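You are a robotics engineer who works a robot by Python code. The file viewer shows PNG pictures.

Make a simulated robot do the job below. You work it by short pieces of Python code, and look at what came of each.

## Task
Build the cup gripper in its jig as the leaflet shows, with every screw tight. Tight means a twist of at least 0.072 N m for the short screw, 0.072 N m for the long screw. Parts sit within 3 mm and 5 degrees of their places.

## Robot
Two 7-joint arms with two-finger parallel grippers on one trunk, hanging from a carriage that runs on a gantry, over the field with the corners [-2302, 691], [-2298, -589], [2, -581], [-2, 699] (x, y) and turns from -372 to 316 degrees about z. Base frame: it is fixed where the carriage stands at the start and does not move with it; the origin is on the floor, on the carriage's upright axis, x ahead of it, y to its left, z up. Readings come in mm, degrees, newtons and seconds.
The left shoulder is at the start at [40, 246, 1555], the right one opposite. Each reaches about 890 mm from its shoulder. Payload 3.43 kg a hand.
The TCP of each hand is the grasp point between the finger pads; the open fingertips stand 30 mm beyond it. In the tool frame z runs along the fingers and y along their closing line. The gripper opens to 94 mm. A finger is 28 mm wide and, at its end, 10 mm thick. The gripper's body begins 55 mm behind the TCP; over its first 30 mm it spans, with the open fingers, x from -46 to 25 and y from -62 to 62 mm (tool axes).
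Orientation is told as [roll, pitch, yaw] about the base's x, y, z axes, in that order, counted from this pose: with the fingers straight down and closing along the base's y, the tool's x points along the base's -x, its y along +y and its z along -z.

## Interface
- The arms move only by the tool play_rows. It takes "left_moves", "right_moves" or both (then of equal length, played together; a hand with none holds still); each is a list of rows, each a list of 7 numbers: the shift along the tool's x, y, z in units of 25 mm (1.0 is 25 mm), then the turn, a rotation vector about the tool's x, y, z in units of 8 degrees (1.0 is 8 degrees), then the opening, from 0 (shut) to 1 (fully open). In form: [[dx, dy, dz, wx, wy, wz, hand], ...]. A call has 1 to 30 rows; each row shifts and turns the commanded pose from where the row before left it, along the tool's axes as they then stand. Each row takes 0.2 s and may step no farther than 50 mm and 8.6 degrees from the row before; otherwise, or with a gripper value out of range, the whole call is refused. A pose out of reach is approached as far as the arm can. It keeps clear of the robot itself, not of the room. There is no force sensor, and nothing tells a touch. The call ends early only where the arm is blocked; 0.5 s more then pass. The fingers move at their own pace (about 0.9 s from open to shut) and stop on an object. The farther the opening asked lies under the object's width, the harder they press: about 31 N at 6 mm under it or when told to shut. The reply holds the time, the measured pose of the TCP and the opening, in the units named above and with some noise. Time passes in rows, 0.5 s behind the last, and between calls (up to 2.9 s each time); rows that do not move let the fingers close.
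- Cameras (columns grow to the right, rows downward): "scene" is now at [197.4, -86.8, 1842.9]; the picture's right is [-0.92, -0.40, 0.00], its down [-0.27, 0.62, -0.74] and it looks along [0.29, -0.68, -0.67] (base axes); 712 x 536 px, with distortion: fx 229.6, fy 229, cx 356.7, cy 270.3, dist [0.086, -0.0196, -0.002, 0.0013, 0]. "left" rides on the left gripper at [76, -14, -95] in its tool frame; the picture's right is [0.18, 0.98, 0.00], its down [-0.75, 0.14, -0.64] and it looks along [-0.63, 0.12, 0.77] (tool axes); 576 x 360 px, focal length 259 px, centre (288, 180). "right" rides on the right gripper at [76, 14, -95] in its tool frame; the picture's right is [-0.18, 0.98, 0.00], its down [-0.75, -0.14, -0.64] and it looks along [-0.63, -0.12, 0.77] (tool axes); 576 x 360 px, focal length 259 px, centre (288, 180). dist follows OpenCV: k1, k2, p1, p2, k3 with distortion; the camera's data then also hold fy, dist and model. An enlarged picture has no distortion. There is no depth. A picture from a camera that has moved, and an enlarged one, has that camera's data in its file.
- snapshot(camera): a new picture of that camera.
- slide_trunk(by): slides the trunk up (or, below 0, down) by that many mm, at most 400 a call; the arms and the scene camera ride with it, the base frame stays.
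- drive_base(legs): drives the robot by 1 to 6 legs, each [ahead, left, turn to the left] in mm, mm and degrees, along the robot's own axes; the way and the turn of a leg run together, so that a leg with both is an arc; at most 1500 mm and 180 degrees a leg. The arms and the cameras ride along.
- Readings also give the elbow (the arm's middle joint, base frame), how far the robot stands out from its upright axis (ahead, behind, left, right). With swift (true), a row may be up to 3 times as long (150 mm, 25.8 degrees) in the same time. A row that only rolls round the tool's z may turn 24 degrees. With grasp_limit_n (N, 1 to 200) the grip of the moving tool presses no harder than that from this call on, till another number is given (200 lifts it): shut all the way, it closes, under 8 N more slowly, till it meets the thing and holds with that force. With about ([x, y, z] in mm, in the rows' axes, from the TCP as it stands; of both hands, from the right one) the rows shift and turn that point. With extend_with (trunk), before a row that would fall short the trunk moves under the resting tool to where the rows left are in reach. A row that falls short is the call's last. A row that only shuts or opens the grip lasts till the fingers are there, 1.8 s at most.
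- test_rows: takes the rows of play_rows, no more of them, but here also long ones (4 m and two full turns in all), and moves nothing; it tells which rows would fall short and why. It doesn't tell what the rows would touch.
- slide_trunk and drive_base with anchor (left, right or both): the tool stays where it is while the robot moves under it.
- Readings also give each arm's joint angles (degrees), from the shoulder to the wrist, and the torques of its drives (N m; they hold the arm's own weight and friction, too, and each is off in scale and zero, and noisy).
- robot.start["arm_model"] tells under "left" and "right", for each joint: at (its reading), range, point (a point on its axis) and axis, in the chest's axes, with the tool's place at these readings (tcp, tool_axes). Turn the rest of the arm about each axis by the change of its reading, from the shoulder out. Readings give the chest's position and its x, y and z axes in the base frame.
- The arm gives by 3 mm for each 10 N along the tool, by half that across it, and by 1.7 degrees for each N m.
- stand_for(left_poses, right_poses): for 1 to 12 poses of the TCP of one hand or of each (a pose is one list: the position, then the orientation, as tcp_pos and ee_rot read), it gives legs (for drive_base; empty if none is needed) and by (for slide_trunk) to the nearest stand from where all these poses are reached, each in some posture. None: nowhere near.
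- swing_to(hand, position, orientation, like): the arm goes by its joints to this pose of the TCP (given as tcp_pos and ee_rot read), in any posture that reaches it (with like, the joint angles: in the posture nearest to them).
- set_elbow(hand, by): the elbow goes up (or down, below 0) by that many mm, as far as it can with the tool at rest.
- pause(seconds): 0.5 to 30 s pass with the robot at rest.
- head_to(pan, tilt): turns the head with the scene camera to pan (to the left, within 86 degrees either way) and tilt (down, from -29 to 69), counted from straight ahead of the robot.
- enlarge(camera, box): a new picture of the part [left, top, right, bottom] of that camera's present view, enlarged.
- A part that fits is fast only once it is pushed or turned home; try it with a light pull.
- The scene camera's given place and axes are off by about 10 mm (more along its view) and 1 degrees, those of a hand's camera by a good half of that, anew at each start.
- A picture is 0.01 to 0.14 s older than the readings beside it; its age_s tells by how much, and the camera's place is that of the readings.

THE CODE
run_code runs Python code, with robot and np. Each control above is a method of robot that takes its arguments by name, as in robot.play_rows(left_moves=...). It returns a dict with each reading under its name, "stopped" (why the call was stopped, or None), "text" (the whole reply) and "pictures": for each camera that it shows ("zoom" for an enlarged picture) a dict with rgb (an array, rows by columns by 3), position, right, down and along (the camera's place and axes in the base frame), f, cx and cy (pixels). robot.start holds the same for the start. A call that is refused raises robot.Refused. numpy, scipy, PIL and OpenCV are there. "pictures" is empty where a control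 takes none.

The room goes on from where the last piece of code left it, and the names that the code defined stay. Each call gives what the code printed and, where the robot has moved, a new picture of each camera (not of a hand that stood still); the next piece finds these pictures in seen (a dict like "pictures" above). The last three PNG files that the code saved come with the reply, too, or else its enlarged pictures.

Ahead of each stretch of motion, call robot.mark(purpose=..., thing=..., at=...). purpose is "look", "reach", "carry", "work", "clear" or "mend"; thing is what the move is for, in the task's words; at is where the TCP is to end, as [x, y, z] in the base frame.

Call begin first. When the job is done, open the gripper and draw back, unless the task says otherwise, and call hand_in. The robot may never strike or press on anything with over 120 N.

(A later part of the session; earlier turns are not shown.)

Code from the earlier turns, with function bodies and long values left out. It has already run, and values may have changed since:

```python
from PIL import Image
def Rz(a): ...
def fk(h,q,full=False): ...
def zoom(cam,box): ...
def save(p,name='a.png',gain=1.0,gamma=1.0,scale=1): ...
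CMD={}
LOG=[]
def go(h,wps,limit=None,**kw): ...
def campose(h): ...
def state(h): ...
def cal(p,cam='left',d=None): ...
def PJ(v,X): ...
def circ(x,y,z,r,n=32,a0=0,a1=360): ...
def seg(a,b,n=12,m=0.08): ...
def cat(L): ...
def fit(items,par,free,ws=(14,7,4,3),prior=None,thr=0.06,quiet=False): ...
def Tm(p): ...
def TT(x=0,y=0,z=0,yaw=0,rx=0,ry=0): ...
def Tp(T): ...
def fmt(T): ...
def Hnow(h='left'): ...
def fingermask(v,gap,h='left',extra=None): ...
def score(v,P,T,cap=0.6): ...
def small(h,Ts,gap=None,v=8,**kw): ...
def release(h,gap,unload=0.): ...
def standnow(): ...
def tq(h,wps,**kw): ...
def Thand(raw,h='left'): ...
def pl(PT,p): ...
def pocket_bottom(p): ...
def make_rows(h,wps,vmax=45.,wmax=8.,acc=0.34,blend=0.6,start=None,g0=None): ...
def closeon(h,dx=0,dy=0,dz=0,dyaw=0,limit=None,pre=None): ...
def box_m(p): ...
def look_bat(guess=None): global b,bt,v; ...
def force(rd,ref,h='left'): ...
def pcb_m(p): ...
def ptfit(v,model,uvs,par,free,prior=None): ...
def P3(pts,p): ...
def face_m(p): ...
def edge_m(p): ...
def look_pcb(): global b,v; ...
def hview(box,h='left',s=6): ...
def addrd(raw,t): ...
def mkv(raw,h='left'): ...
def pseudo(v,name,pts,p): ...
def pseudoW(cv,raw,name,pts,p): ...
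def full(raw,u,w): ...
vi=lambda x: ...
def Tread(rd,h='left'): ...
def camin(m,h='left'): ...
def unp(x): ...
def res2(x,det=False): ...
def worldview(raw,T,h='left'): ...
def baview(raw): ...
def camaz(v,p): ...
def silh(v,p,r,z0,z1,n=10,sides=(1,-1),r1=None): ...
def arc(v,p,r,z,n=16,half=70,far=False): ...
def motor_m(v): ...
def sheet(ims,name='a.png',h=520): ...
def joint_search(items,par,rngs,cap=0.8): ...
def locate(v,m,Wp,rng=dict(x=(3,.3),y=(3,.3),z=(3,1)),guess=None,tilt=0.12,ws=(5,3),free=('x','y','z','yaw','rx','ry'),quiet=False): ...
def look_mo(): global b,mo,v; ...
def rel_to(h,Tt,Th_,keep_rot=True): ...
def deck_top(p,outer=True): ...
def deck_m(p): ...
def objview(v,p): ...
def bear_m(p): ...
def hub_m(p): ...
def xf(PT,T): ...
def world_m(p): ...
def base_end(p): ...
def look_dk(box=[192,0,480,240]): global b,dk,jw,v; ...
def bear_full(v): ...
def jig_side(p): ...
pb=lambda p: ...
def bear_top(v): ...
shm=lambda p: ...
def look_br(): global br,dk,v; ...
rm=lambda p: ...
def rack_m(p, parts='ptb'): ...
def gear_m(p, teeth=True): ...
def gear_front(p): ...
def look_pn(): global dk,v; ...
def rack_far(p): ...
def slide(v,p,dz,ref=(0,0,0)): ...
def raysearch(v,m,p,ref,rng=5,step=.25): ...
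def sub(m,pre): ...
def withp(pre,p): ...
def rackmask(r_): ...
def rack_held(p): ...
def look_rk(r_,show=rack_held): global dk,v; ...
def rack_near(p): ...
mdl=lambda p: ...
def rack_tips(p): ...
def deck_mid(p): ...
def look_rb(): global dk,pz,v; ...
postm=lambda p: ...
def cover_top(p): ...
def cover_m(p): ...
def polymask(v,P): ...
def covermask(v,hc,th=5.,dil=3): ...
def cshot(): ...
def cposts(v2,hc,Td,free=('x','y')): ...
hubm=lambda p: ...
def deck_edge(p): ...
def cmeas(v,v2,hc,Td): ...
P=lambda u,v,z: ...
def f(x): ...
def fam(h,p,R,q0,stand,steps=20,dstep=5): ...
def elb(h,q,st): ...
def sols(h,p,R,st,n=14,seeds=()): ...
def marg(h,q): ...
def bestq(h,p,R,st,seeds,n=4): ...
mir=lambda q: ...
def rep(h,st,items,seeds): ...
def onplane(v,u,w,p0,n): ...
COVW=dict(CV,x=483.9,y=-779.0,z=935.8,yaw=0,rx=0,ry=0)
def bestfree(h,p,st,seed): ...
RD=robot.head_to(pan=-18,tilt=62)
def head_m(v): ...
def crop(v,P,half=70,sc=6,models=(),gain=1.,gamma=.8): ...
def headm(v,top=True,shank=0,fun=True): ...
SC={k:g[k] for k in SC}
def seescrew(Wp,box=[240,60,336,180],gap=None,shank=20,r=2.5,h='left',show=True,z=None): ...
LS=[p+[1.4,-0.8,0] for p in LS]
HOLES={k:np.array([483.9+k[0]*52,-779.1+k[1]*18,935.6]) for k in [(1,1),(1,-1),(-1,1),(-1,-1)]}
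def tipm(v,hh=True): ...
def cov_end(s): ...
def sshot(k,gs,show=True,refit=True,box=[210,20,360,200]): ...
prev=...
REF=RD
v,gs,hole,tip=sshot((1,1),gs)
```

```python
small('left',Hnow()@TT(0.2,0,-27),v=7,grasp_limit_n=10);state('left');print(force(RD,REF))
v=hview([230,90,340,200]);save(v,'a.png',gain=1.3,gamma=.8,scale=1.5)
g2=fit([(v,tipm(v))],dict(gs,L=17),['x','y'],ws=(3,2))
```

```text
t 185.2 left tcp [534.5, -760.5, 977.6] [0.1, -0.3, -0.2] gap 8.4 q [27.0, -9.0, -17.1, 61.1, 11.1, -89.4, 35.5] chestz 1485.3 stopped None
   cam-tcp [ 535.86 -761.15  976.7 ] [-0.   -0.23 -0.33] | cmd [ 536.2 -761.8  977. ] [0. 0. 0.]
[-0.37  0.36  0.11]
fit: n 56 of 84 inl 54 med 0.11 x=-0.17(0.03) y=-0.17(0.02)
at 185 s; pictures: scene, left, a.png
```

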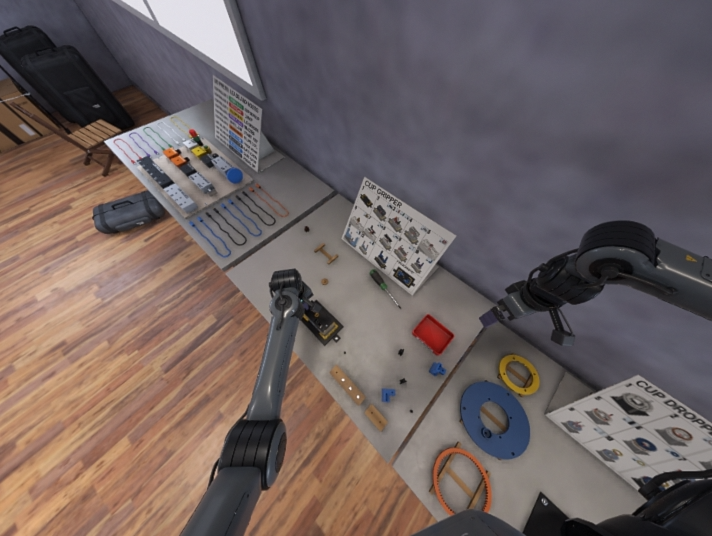

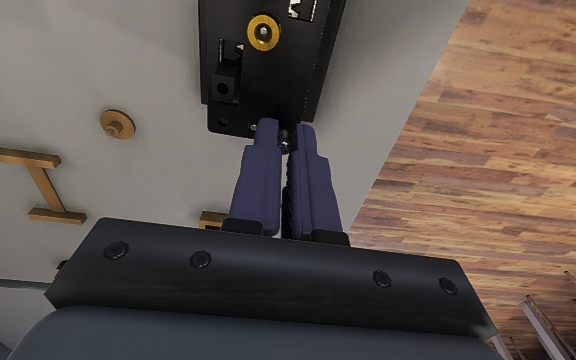

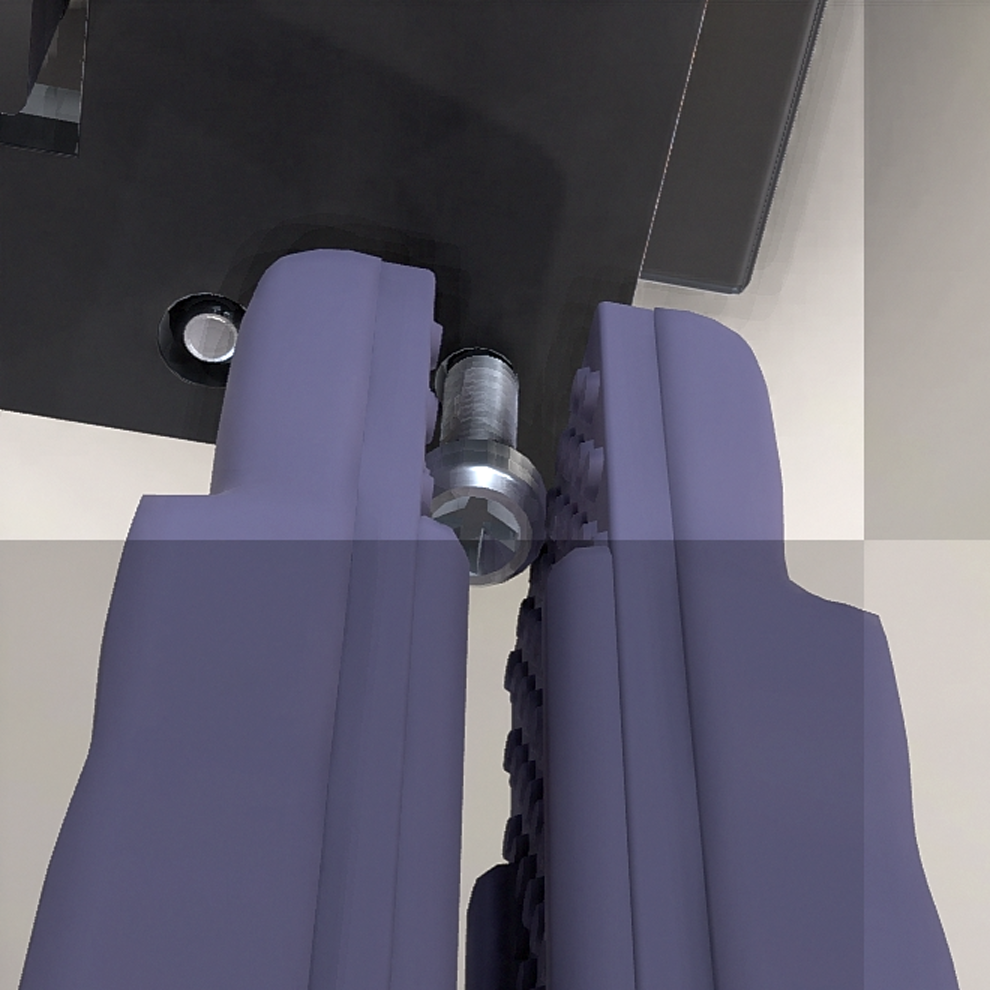

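```python
small('left',Hnow()@TT(0,0,-7),v=4);state('left');print(force(RD,REF))
v=hview([230,90,340,200]);save(v,'a.png',gain=1.3,gamma=.8,scale=1.5)
g2=fit([(v,tipm(v))],dict(gs,L=12),['x','y'],ws=(3,2))
```

```text
t 186.0 left tcp [534.2, -760.9, 969.8] [0.2, -0.3, -0.2] gap 8.4 q [27.2, -9.2, -16.8, 59.7, 11.0, -88.2, 35.5] chestz 1485.3 stopped None
   cam-tcp [ 535.49 -760.54  971.47] [-0.02 -0.2  -0.23] | cmd [ 536.2 -761.8  970. ] [0. 0. 0.]
[0.15 0.71 0.34]
fit: n 49 of 84 inl 47 med 0.13 x=-0.14(0.03) y=-0.19(0.02)
at 186 s; pictures: scene, left, a.png
```

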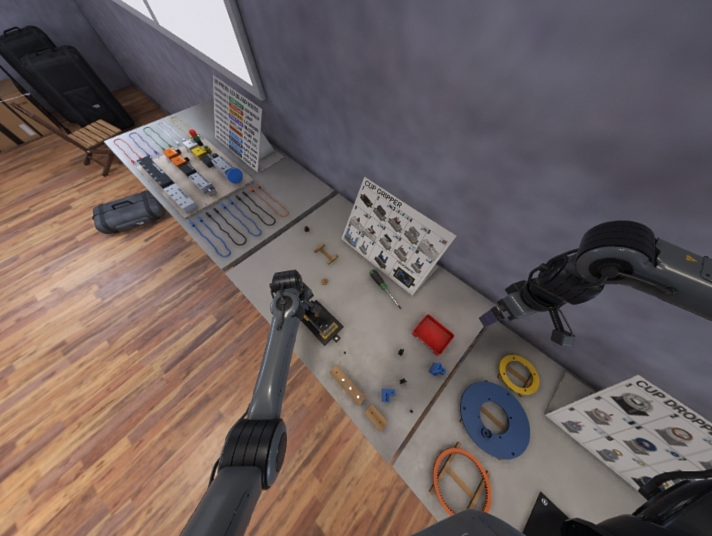

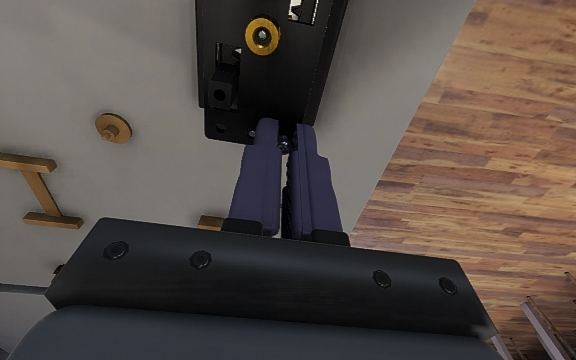

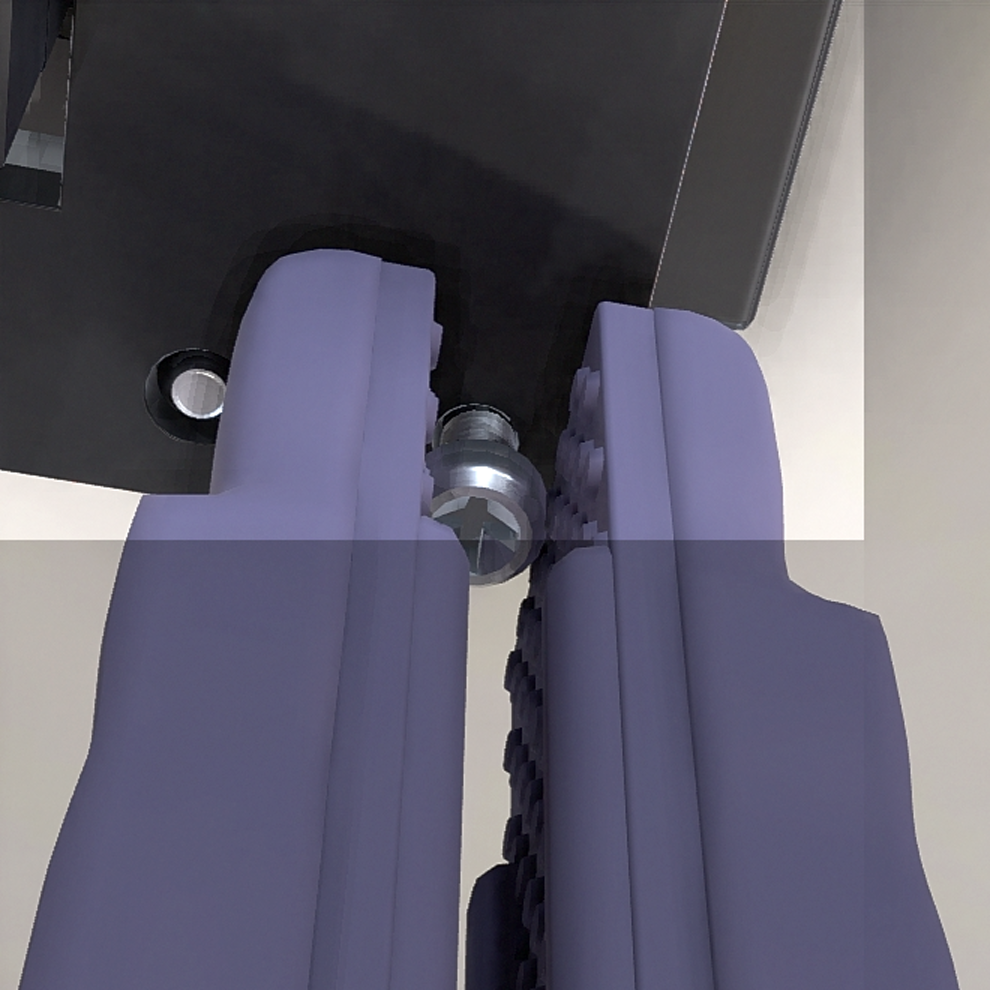

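```python
robot.mark(purpose='clear',thing='long screw',at=[536,-761,1000])
release('left',18)
v=hview([190,10,360,190]);v['mask']=fingermask(v,18)
def cov_mid(p):
    L=[circ(52,-18,0,p['hr'],20),circ(52,0,0,p['pr'],16),seg((60,-22,0),(60,-5,0),8),seg((40,26.96,0),(-10,26.96,0),14),seg((56,-26.96,0),(45,-26.96,0),6),seg((-7.23,10,0),(-7.23,21,0),6),seg((-20,21.2,0),(-8,21.2,0),6),seg((40.6,-21,0),(40.6,-10,0),6)]
    return pl(cat(L),p)
c1=locate(v,cov_mid,COVW,free=('x','y','z','yaw'))
def headh(v,c1,k,h0,show=True,rng=5):
    """height of a screw's head top above the cover, with its axis on the hole"""
    Tc=Tm(c1);m0=headm(v)
    def par(p): return dict(SC,**Tp(Tc@TT(52*k[0]+p['dx'],18*k[1]+p['dy'],p['h'])))
    m=lambda p:m0(par(p))
    p=joint_search([(v,m)],dict(dx=0,dy=0,h=h0),dict(h=(rng,.2),dy=(.4,.2)));p=fit([(v,m)],p,['h','dy'],ws=(3,2))
    if show: Image.fromarray(crop(v,Tm(par(p))[:3,3],110,4,[m(p)],gain=1.3)).save('a.png')
    return p
p=headh(v,c1,(1,1),8)
```

```text
t 186.8 left tcp [534.9, -761.0, 970.3] [0.1, -0.3, -0.2] gap 18.2 q [27.4, -9.2, -16.8, 59.4, 11.0, -88.0, 35.5] chestz 1485.3 stopped None
fit: n 53 of 82 inl 49 med 0.43 x=-52.43(0.05) y=-17.44(0.04) z=-34.29(0.11) yaw=0.23(0.06)
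fit: n 57 of 76 inl 54 med 0.41 h=6.09(0.05) dy=-0.29(0.02)
at 187 s; pictures: scene, left, a.png
```

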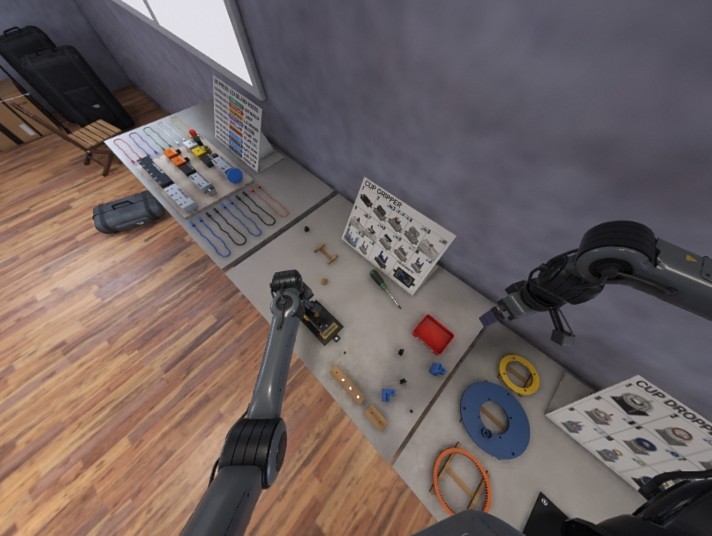

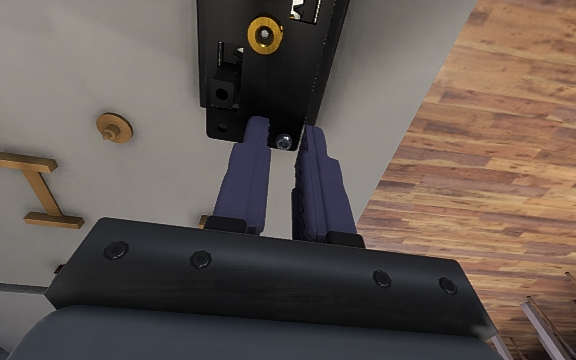

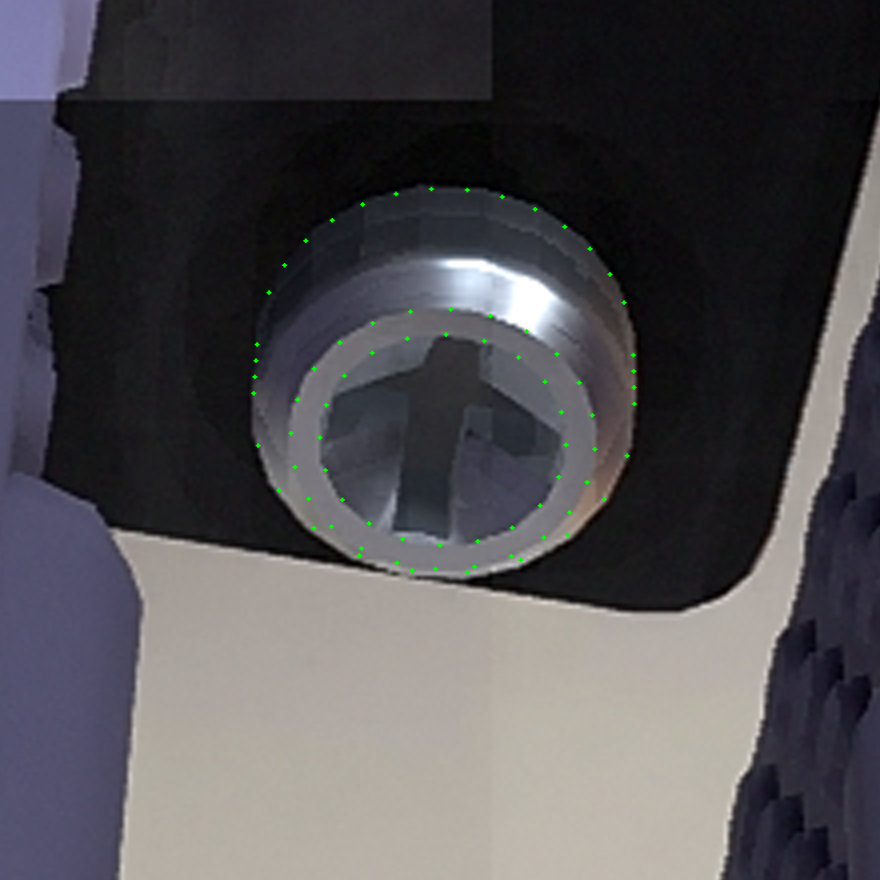

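```python
def toscrew(i,via):
    P=LS[i];robot.mark(purpose='reach',thing='long screw',at=[P[0],P[1],926.5])
    p0=CMD['left'][0]
    wps=[((p0[0],p0[1],p0[2]+26),0,22,22)]+[(p,0,26,45) for p in via]+[((P[0]+8,P[1]-1,958),0,26,40),((P[0],P[1]-.6,944),0,26,22),((P[0],P[1]-.6,926),0,26,14)]
    if go('left',wps):
        state('left');return seescrew(P,box=[240,90,336,210],gap=26,r=4)
v,g=toscrew(1,[(500,-742,1004),(370,-712,992)])
```

```text
t 189.5 left tcp [271.0, -699.3, 927.4] [0.1, -0.3, -0.3] gap 26.4 q [-4.2, 5.2, -46.8, 97.3, 20.7, -90.6, 53.6] chestz 1485.3 stopped None
   cam-tcp [ 272.25 -698.89  927.64] [ 0.03 -0.17 -0.25] | cmd [ 270.7 -700.7  926. ] [0. 0. 0.]
fit: n 81 of 100 inl 80 med 0.17 x=-1.77(0.02) y=-1.47(0.02)
   z -24.23 world [ 270.5 -700.3  903.4]
at 190 s; pictures: scene, left, a.png
```

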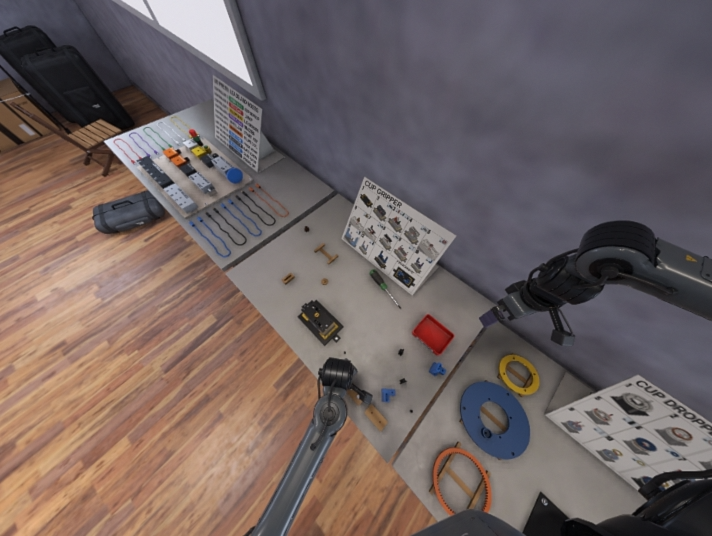

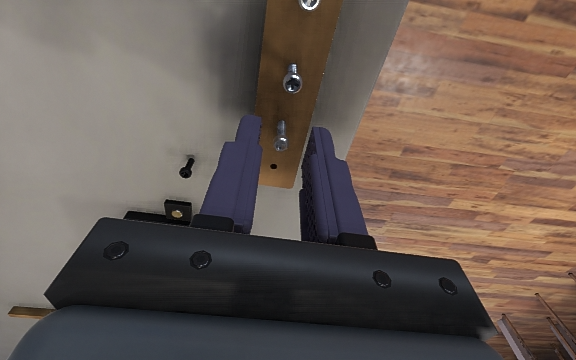

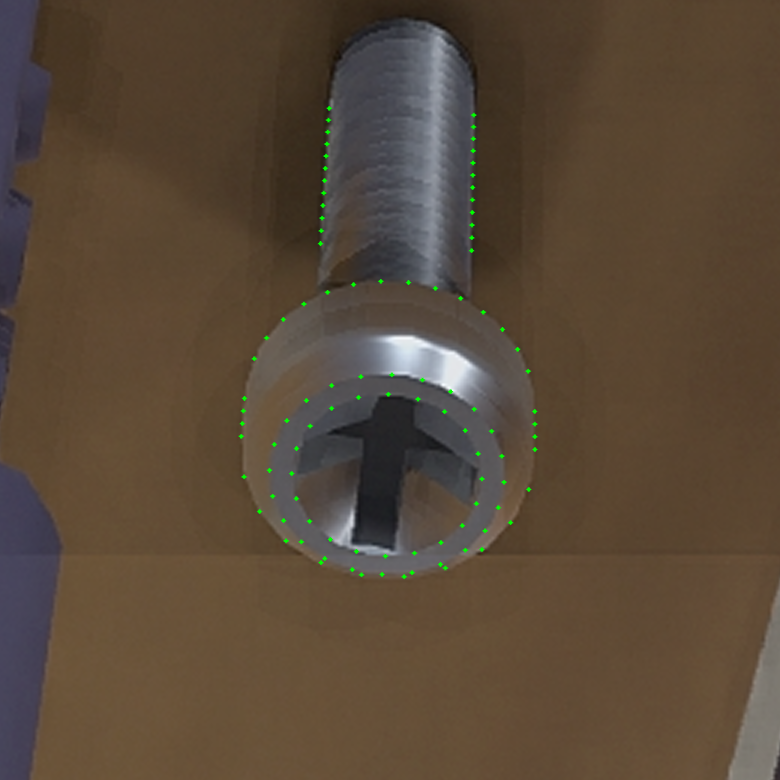

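```python
def takescrew(i,g,k,via,zh=1016):
    global REF
    REF=RD;closeon('left',0.5*g['x'],0.85*g['y'],min(0,g['z']+23.6),limit=200);print('F',force(RD,REF))
    assert 7<RD['left_finger_gap']<9.5
    v,g=seescrew(LS[i],box=[240,90,336,210],gap=RD['left_finger_gap'],show=False)
    hp=HOLES[k];robot.mark(purpose='carry',thing='long screw',at=[hp[0],hp[1],970])
    p0=CMD['left'][0];tx,ty=hp[0]-g['x'],hp[1]-g['y']-.6
    wps=[((p0[0],p0[1],p0[2]+38),0,None,13)]+[(p,0,None,45) for p in via]+[((tx,ty,zh+15),0,None,30),((tx,ty,zh),0,None,12)]
    assert go('left',wps);state('left')
    v=hview([230,60,350,200]);m=tipm(v);gs=dict(g,L=47.5)
    gs=joint_search([(v,m)],gs,dict(ry=(2.5,.25),rx=(2.5,.25)));gs=fit([(v,m)],gs,['x','y','rx','ry'],ws=(3,2))
    return sshot(k,gs)
v,gs,hole,tip=takescrew(1,g,(1,-1),[(330,-718,1030),(430,-756,1043),(520,-791,1043)])
```

```text
t 190.4 left tcp [270.4, -700.0, 927.0] [0.1, -0.3, -0.3] gap 7.9 q [-4.2, 5.1, -46.9, 97.1, 20.7, -90.5, 53.7] chestz 1485.3 stopped None
F [-1.15 -0.19  1.49]
fit: n 36 of 100 inl 30 med 0.37 x=-2.42(0.05) y=1.05(0.03)
   z -22.85 world [ 269.4 -698.1  903.4]
t 193.7 left tcp [535.5, -799.2, 1017.3] [0.1, 0.0, -0.3] gap 7.9 q [32.3, -11.8, -19.1, 58.3, 13.5, -92.6, 36.2] chestz 1485.3 stopped None
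   cam-tcp [ 536.6  -797.85 1016.46] [ 0.14 -0.02 -0.29] | cmd [ 538.32 -798.75 1016.  ] [0. 0. 0.]
fit: n 24 of 84 inl 19 med 0.36 x=-2.38(0.06) y=1.10(0.06) rx=1.36(0.17) ry=-2.31(0.14)
hole [ -0.66   1.63 -81.32] (z by readings -80.86) tip [ -0.53   2.12 -70.31] d [ -0.12  -0.49 -11.01] rx,ry 1.17 -2.22
at 194 s; pictures: scene, left, a.png
```

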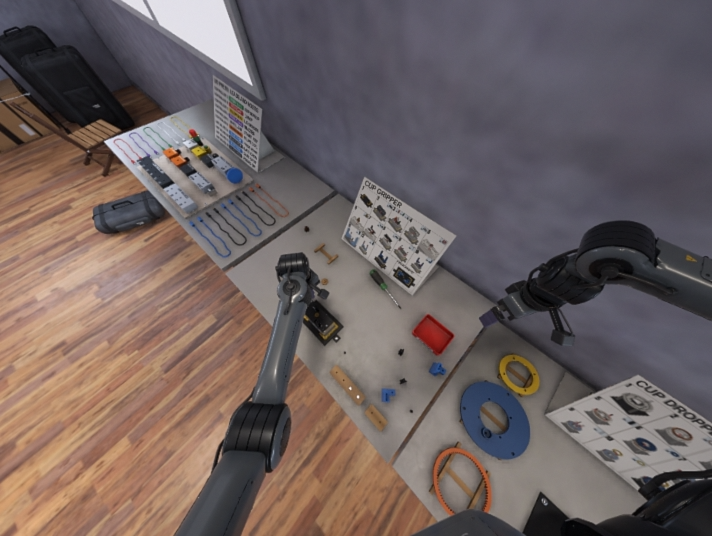

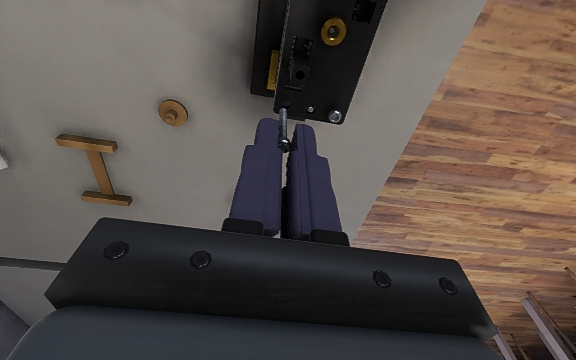

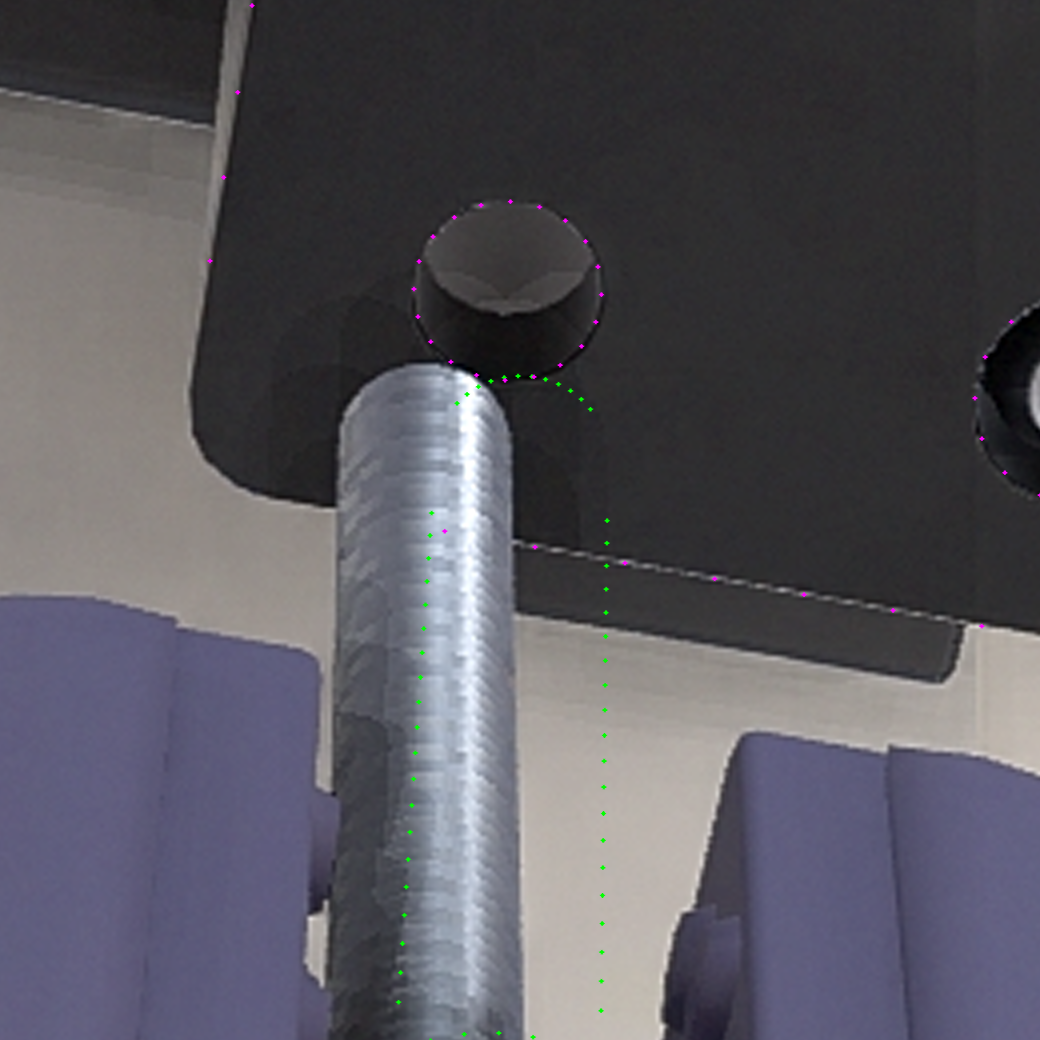

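```python
def tipm(v,hh=True):
    def m(p):
        az,d=camaz(v,p);L=[silh(v,p,p['rs'],-p['hh']-7,-p['L']+1.5,20),circ(0,0,-p['L'],p['rs'],12,az-55,az+55)]
        if hh: L+=[circ(0,0,-p['hh'],p['R'],10,az-70,az+30),circ(0,0,0,p['rt'],12,az-150,az+30),circ(0,0,0,p['rf'],10,az-150,az+30)]
        return pl(cat(L),p)
    return m
def heldscrew(v,x0,z0,L=47.5):
    m=tipm(v);gs=dict(SC,x=x0,y=-.15,z=z0,rx=0,ry=.2,yaw=0,L=L)
    gs=joint_search([(v,m)],gs,dict(x=(2,.25),rx=(2.5,.25)));gs=joint_search([(v,m)],gs,dict(x=(.5,.1),ry=(2,.2),y=(.3,.15)))
    return fit([(v,m)],gs,['x','y','rx','ry'],ws=(3,2))
gs=heldscrew(v,-1,-23.3)
v,gs,hole,tip=sshot((1,-1),gs)
Image.fromarray(crop(v,tip+[0,0,16],220,2,[tipm(v)(gs)],gain=1.5)).save('a.png')
```

```text
fit: n 67 of 84 inl 64 med 0.16 x=-1.21(0.03) y=-0.15(0.03) rx=-0.60(0.07) ry=-1.27(0.06)
hole [ -0.67   1.63 -81.31] (z by readings -80.86) tip [ -0.15  -0.65 -70.79] d [ -0.51   2.28 -10.52] rx,ry -0.60 -1.28
at 194 s; pictures: a.png
```

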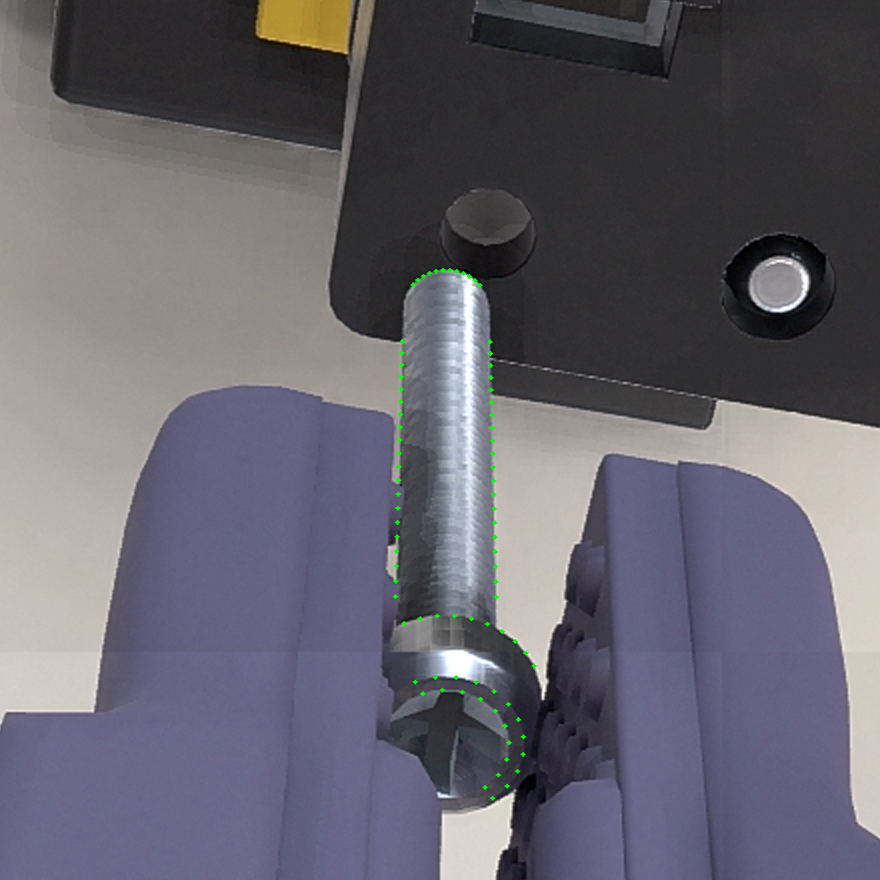

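```python
small('left',Hnow()@TT(-0.3,1.8,-8.0),v=6);state('left')
v,gs,hole,tip=sshot((1,-1),gs);REF=RD
```

```text
t 194.6 left tcp [536.9, -797.9, 1008.4] [0.1, 0.0, -0.3] gap 7.9 q [32.4, -11.9, -18.6, 56.9, 13.3, -91.3, 36.0] chestz 1485.3 stopped None
   cam-tcp [ 537.49 -796.51 1008.73] [ 0.13 -0.07 -0.32] | cmd [ 538.02 -796.95 1008.  ] [0. 0. 0.]
hole [ -2.1    0.07 -73.26] (z by readings -73.12) tip [ -0.15  -0.64 -70.79] d [-1.96  0.71 -2.48] rx,ry -0.59 -1.29
at 195 s; pictures: scene, left, a.png
```

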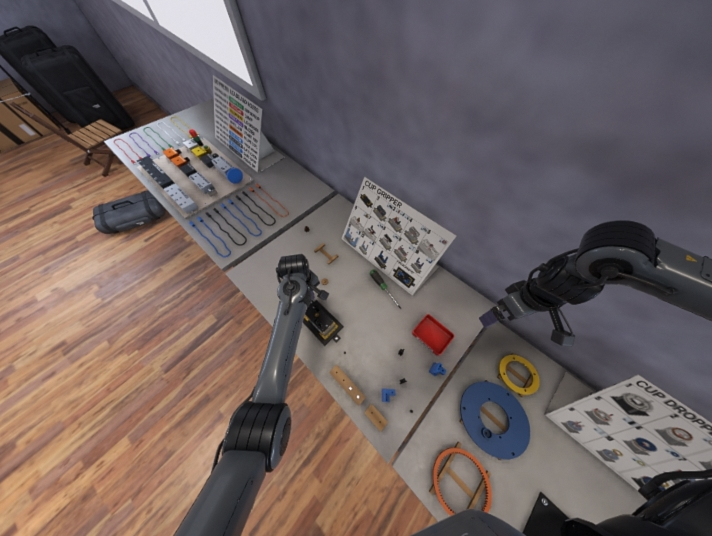

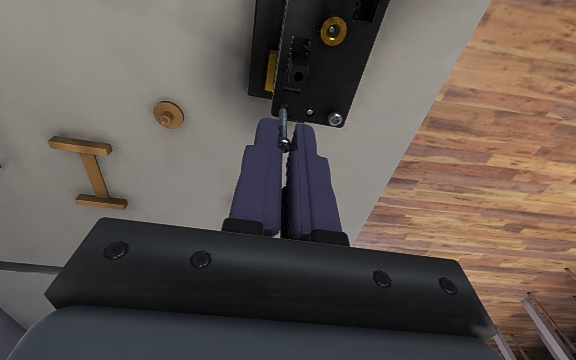

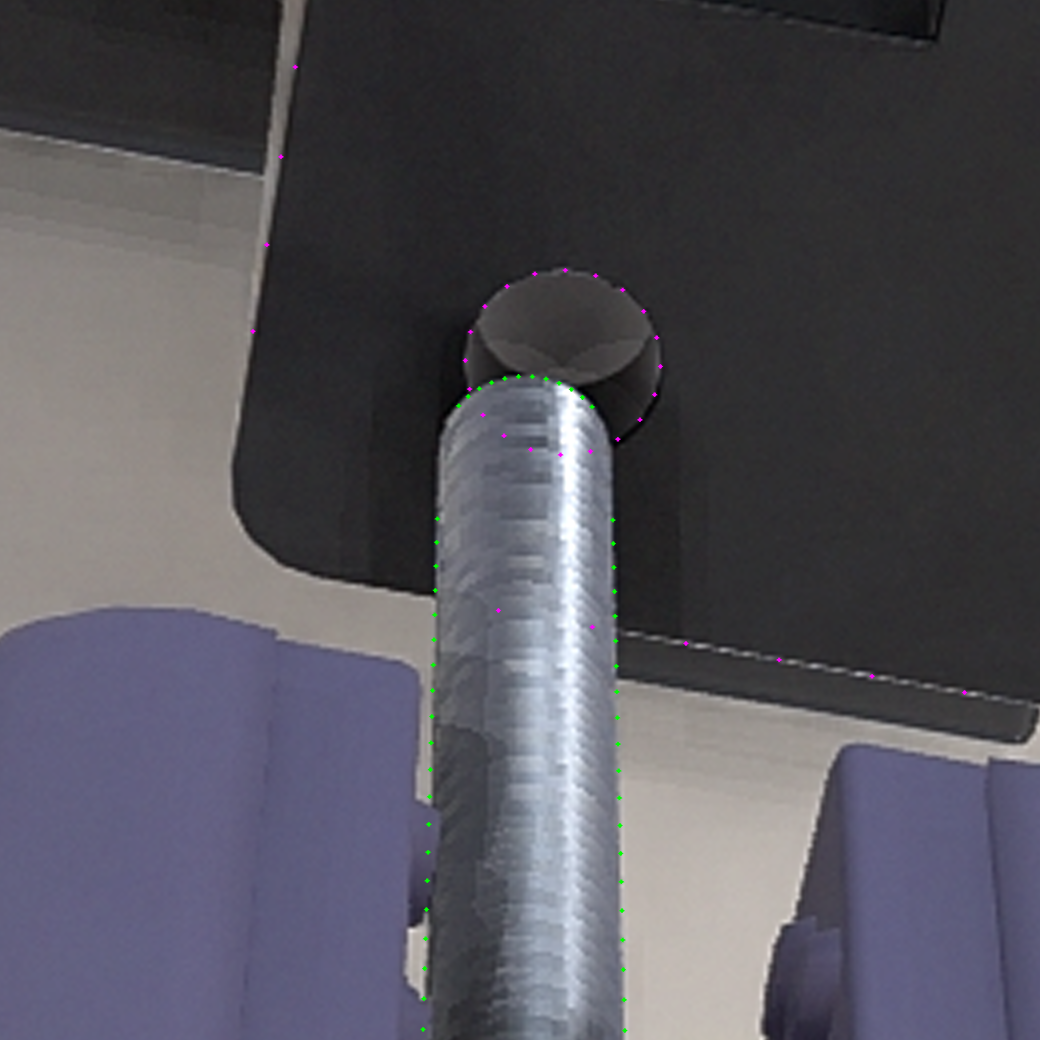

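```python
small('left',Hnow()@TT(-0.8,0.35,-3.6),v=3);state('left')
v,gs,hole,tip=sshot((1,-1),gs);print(force(RD,REF))
```

```text
t 195.5 left tcp [536.6, -797.9, 1008.2] [-0.1, -0.1, -0.4] gap 7.9 q [32.1, -11.8, -18.7, 57.3, 13.3, -91.2, 36.0] chestz 1485.4 stopped None
   cam-tcp [ 538.52 -796.4  1008.86] [-0.1  -0.22 -0.25] | cmd [ 537.22 -796.6  1004.4 ] [0. 0. 0.]
hole [ -2.04   0.14 -73.07] (z by readings -73.26) tip [ -0.13  -0.64 -70.79] d [-1.91  0.79 -2.28] rx,ry -0.58 -1.31
[-0.38 -1.4   7.35]
at 196 s; pictures: scene, a.png
```

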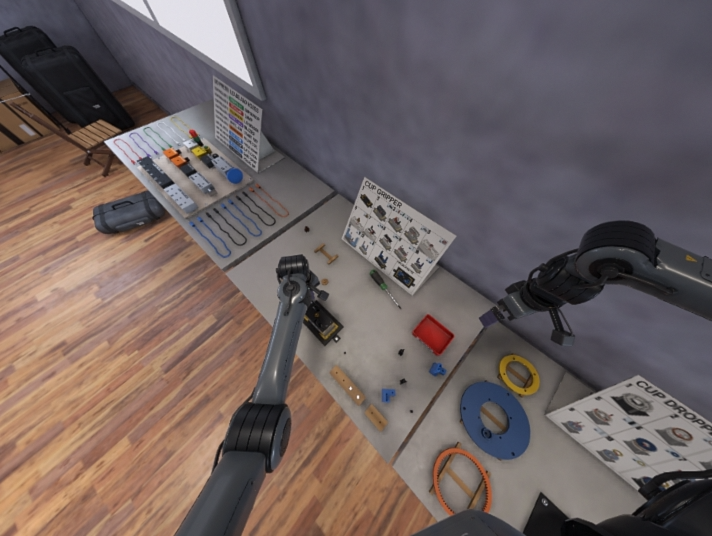

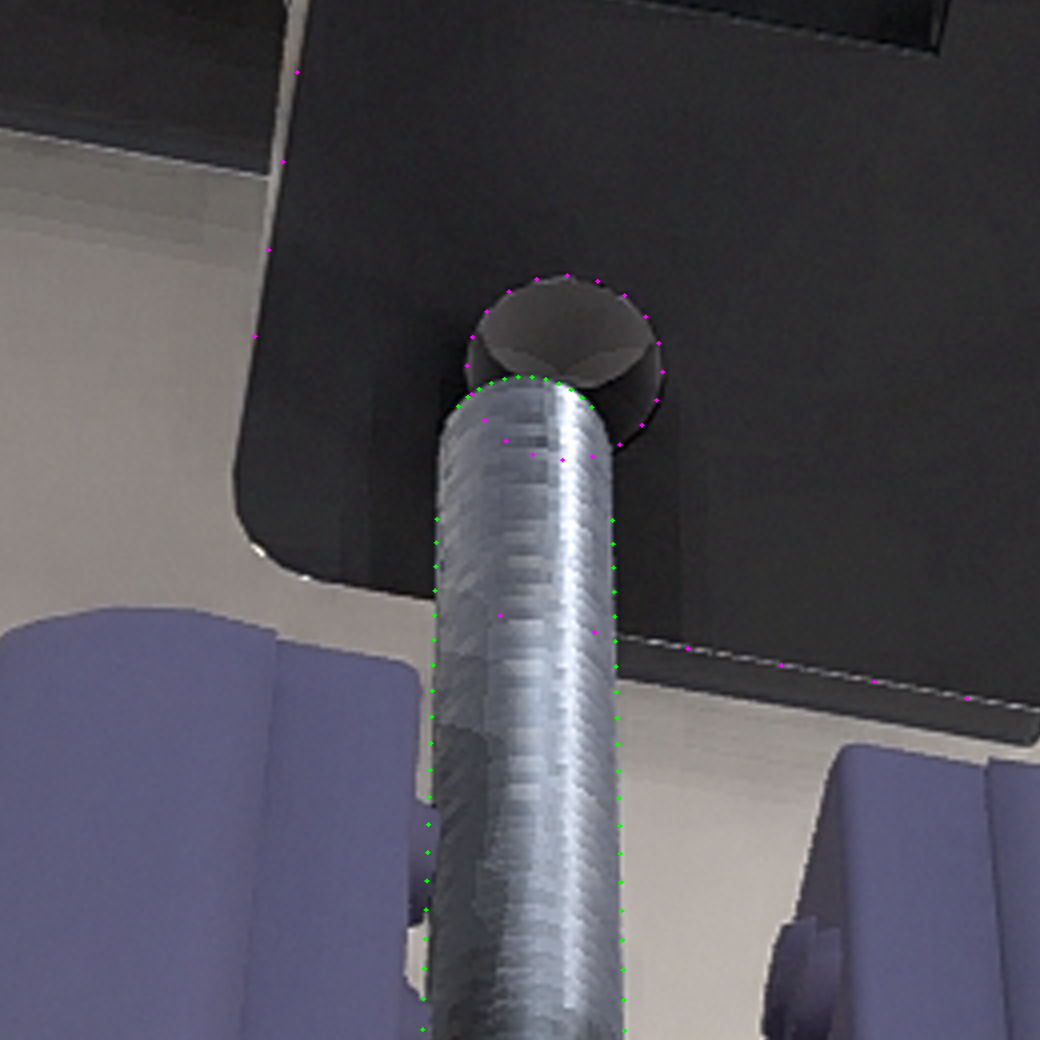

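```python
H0=Hnow();small('left',[H0@TT(-0.5,0.2,2.2),H0@TT(-2.0,0.7,2.0)],v=2);state('left')
v,gs,hole,tip=sshot((1,-1),gs);print(force(RD,REF))
```

```text
t 196.2 left tcp [534.6, -795.8, 1007.9] [-0.2, -0.1, -0.4] gap 7.9 q [31.6, -11.7, -18.8, 58.1, 13.4, -91.4, 36.0] chestz 1485.2 stopped None
   cam-tcp [ 536.11 -796.13 1009.34] [-0.16 -0.14 -0.35] | cmd [ 535.22 -795.9  1006.4 ] [0. 0. 0.]
hole [ -0.43  -0.72 -72.83] (z by readings -73.74) tip [  0.08  -1.19 -70.77] d [-0.51  0.48 -2.06] rx,ry -1.26 -1.62
[ 1.22 -2.99  1.64]
at 196 s; pictures: scene, a.png
```

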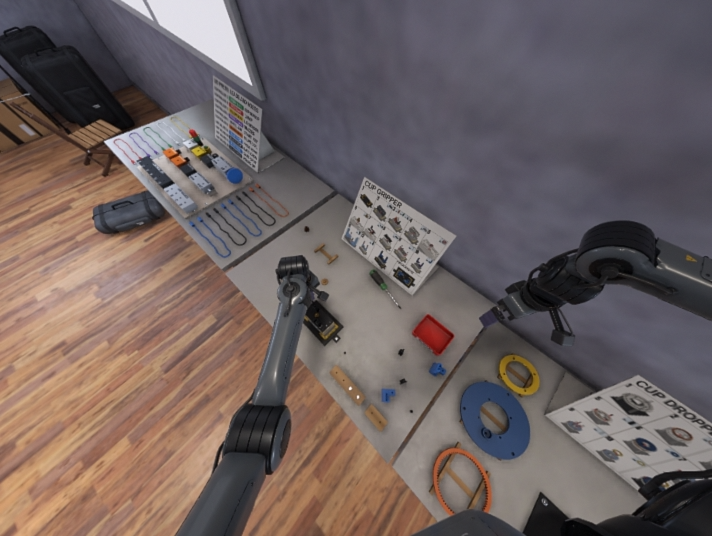

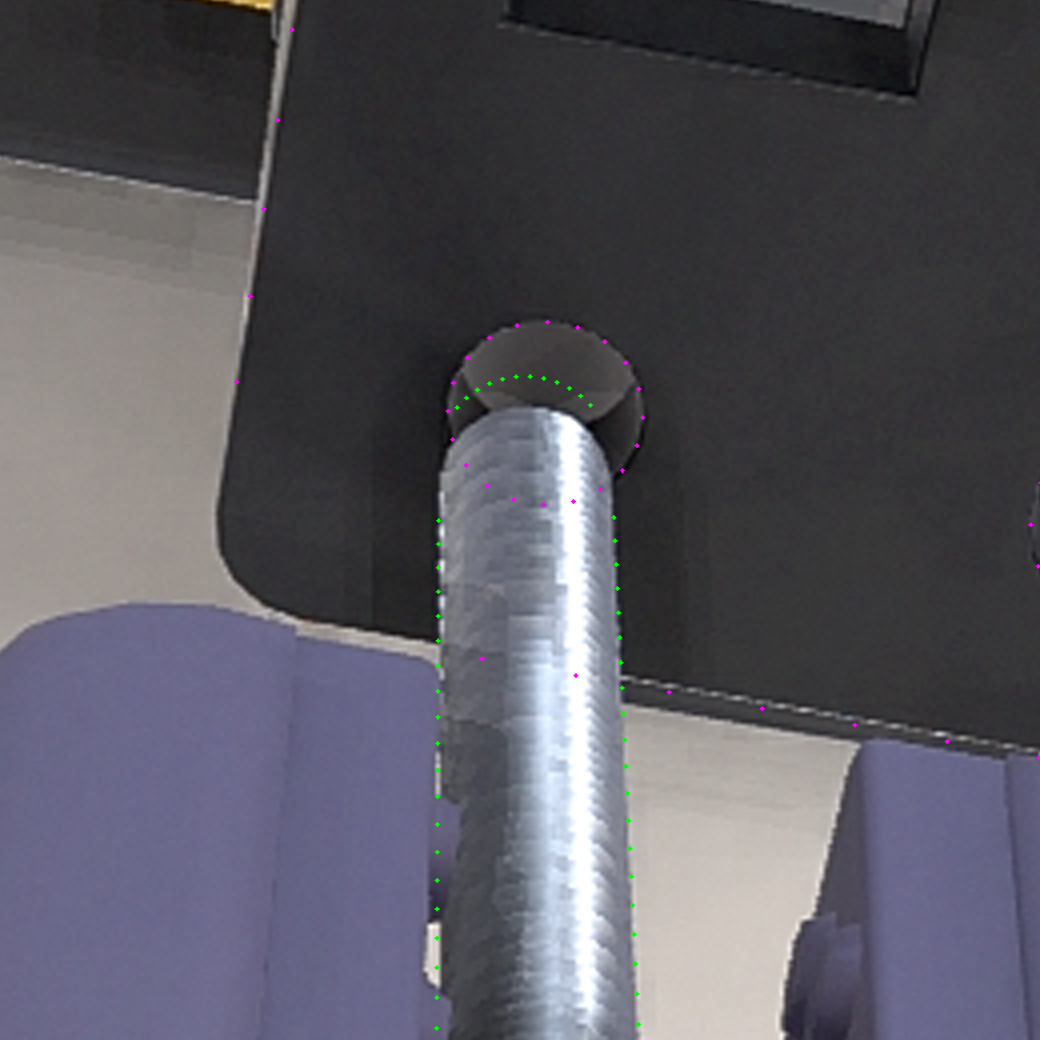

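```python
pr=cal(campose('right'),'right');uv=PJ(pr,np.array([HOLES[(1,-1)],HOLES[(-1,-1)]]));print(uv)
ps=cal(campose('scene'),'scene')
z=zoom('scene',[290,285,340,325]);save(z,'a.png',scale=2,gamma=.7)
z=zoom('right',[516,60,576,160]);save(z,'b.png',scale=2,gamma=.7)
gs=heldscrew(v,-1.2,-23.3);print((Tm(gs)@[0,0,-gs['L'],1])[:3])
```

```text
[[624.11 177.25]
 [626.68 131.63]]
fit: n 54 of 84 inl 50 med 0.53 x=-1.20(0.04) y=-0.14(0.04) rx=-1.59(0.10) ry=0.18(0.14)
[ -1.35  -1.45 -70.78]
at 196 s; pictures: a.png, b.png
```

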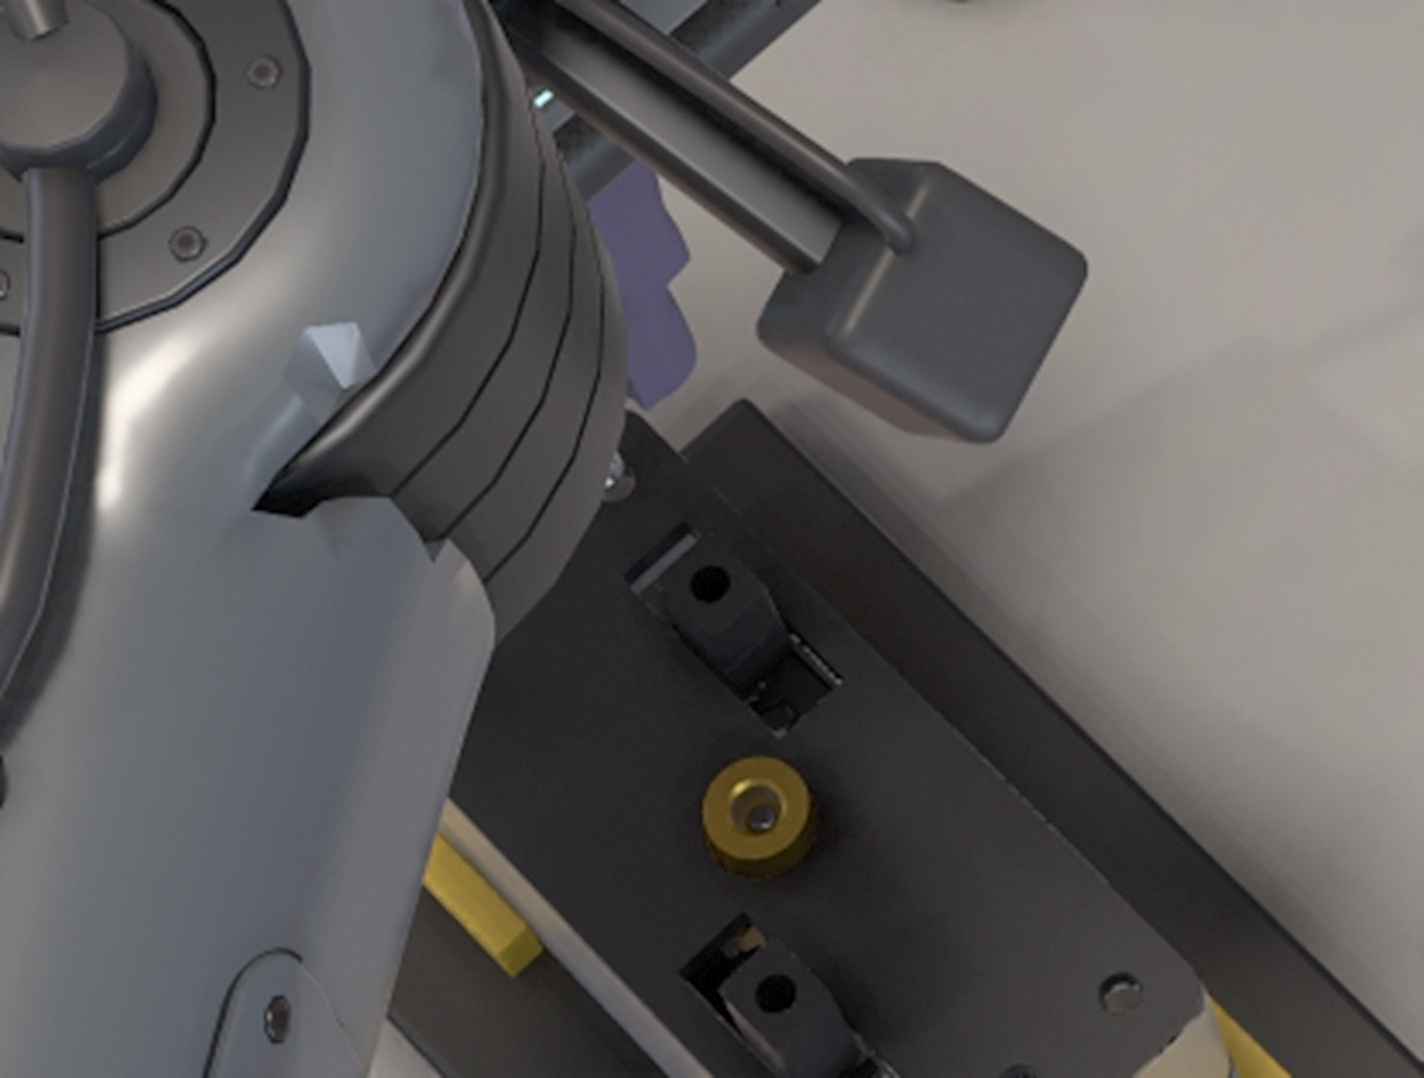

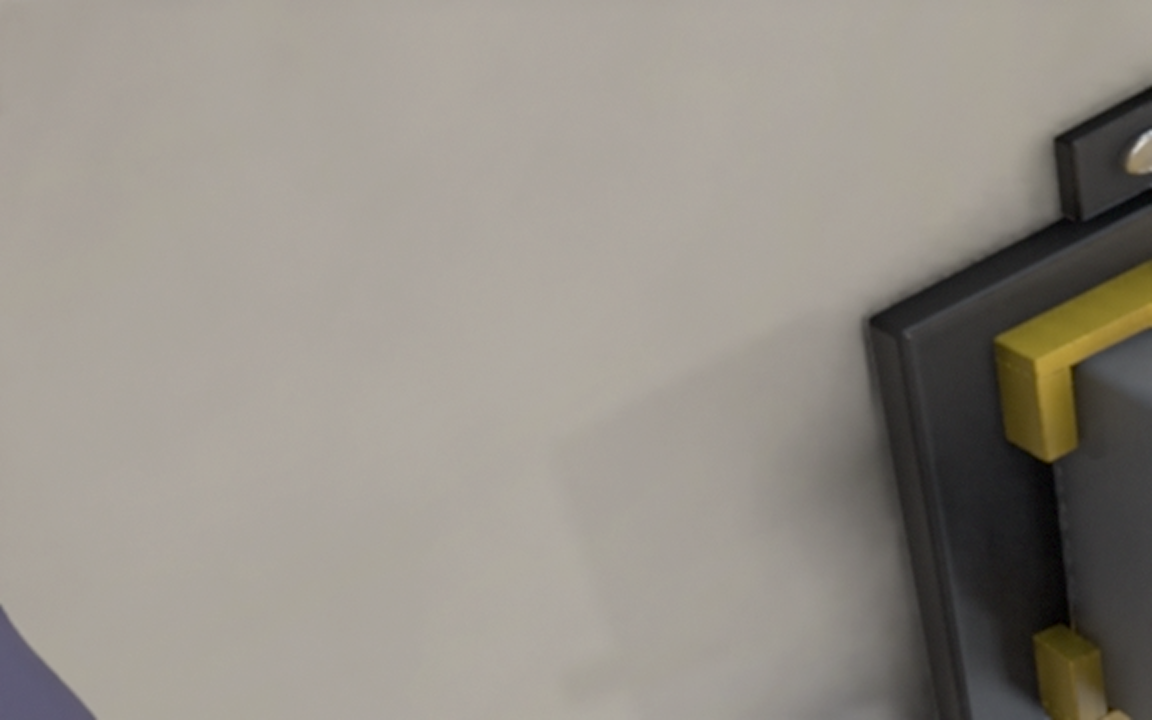

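```python
def heldscrew(v,x0,z0,L=49.):
    m=tipm(v);gs=dict(SC,x=x0,y=-.15,z=z0,rx=0,ry=.2,yaw=0,L=L)
    gs=joint_search([(v,m)],gs,dict(x=(2,.25),rx=(2.5,.25)))
    tp=lambda p:pl(circ(0,0,-p['L'],p['rs'],16,camaz(v,p)[0]-60,camaz(v,p)[0]+60),p)
    best=max([dict(gs,ry=a,rx=gs['rx']+b) for a in np.arange(-6,6,.1) for b in (-.3,0,.3)],key=lambda p:score(v,*tp(p),1.5)+score(v,*m(p),.8))
    return fit([(v,m)],best,['x','y','rx','ry'],ws=(3,2))
gs=heldscrew(v,-1.2,-23.3);tip=(Tm(gs)@[0,0,-gs['L'],1])[:3];print(tip,hole-tip)
Image.fromarray(crop(v,tip+[0,0,16],220,2,[tipm(v)(gs)],gain=1.5)).save('b.png')
H0=Hnow();d=hole-tip
small('left',[H0@TT(0,0,3.2),H0@TT(.8*d[0],.8*d[1],3.2)],v=3);state('left')
v,gs,hole,tip=sshot((1,-1),gs);print(force(RD,REF))
```

```text
fit: n 64 of 84 inl 63 med 0.15 x=-1.26(0.03) y=-0.14(0.03) rx=-0.89(0.06) ry=-3.43(0.07)
[  1.67  -0.9  -72.21] [-2.1   0.18 -0.62]
t 197.1 left tcp [533.6, -794.7, 1010.4] [0.1, 0.1, -0.1] gap 7.9 q [31.4, -11.6, -19.2, 58.6, 13.6, -92.0, 36.1] chestz 1485.2 stopped None
   cam-tcp [ 533.09 -796.03 1011.11] [ 0.05 -0.07 -0.3 ] | cmd [ 533.54 -795.75 1009.6 ] [0. 0. 0.]
hole [  1.76  -1.19 -74.6 ] (z by readings -75.51) tip [  1.71  -0.9  -72.2 ] d [ 0.04 -0.29 -2.4 ] rx,ry -0.90 -3.49
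[ 0.68 -1.46 -3.01]
at 197 s; pictures: scene, b.png, a.png
```

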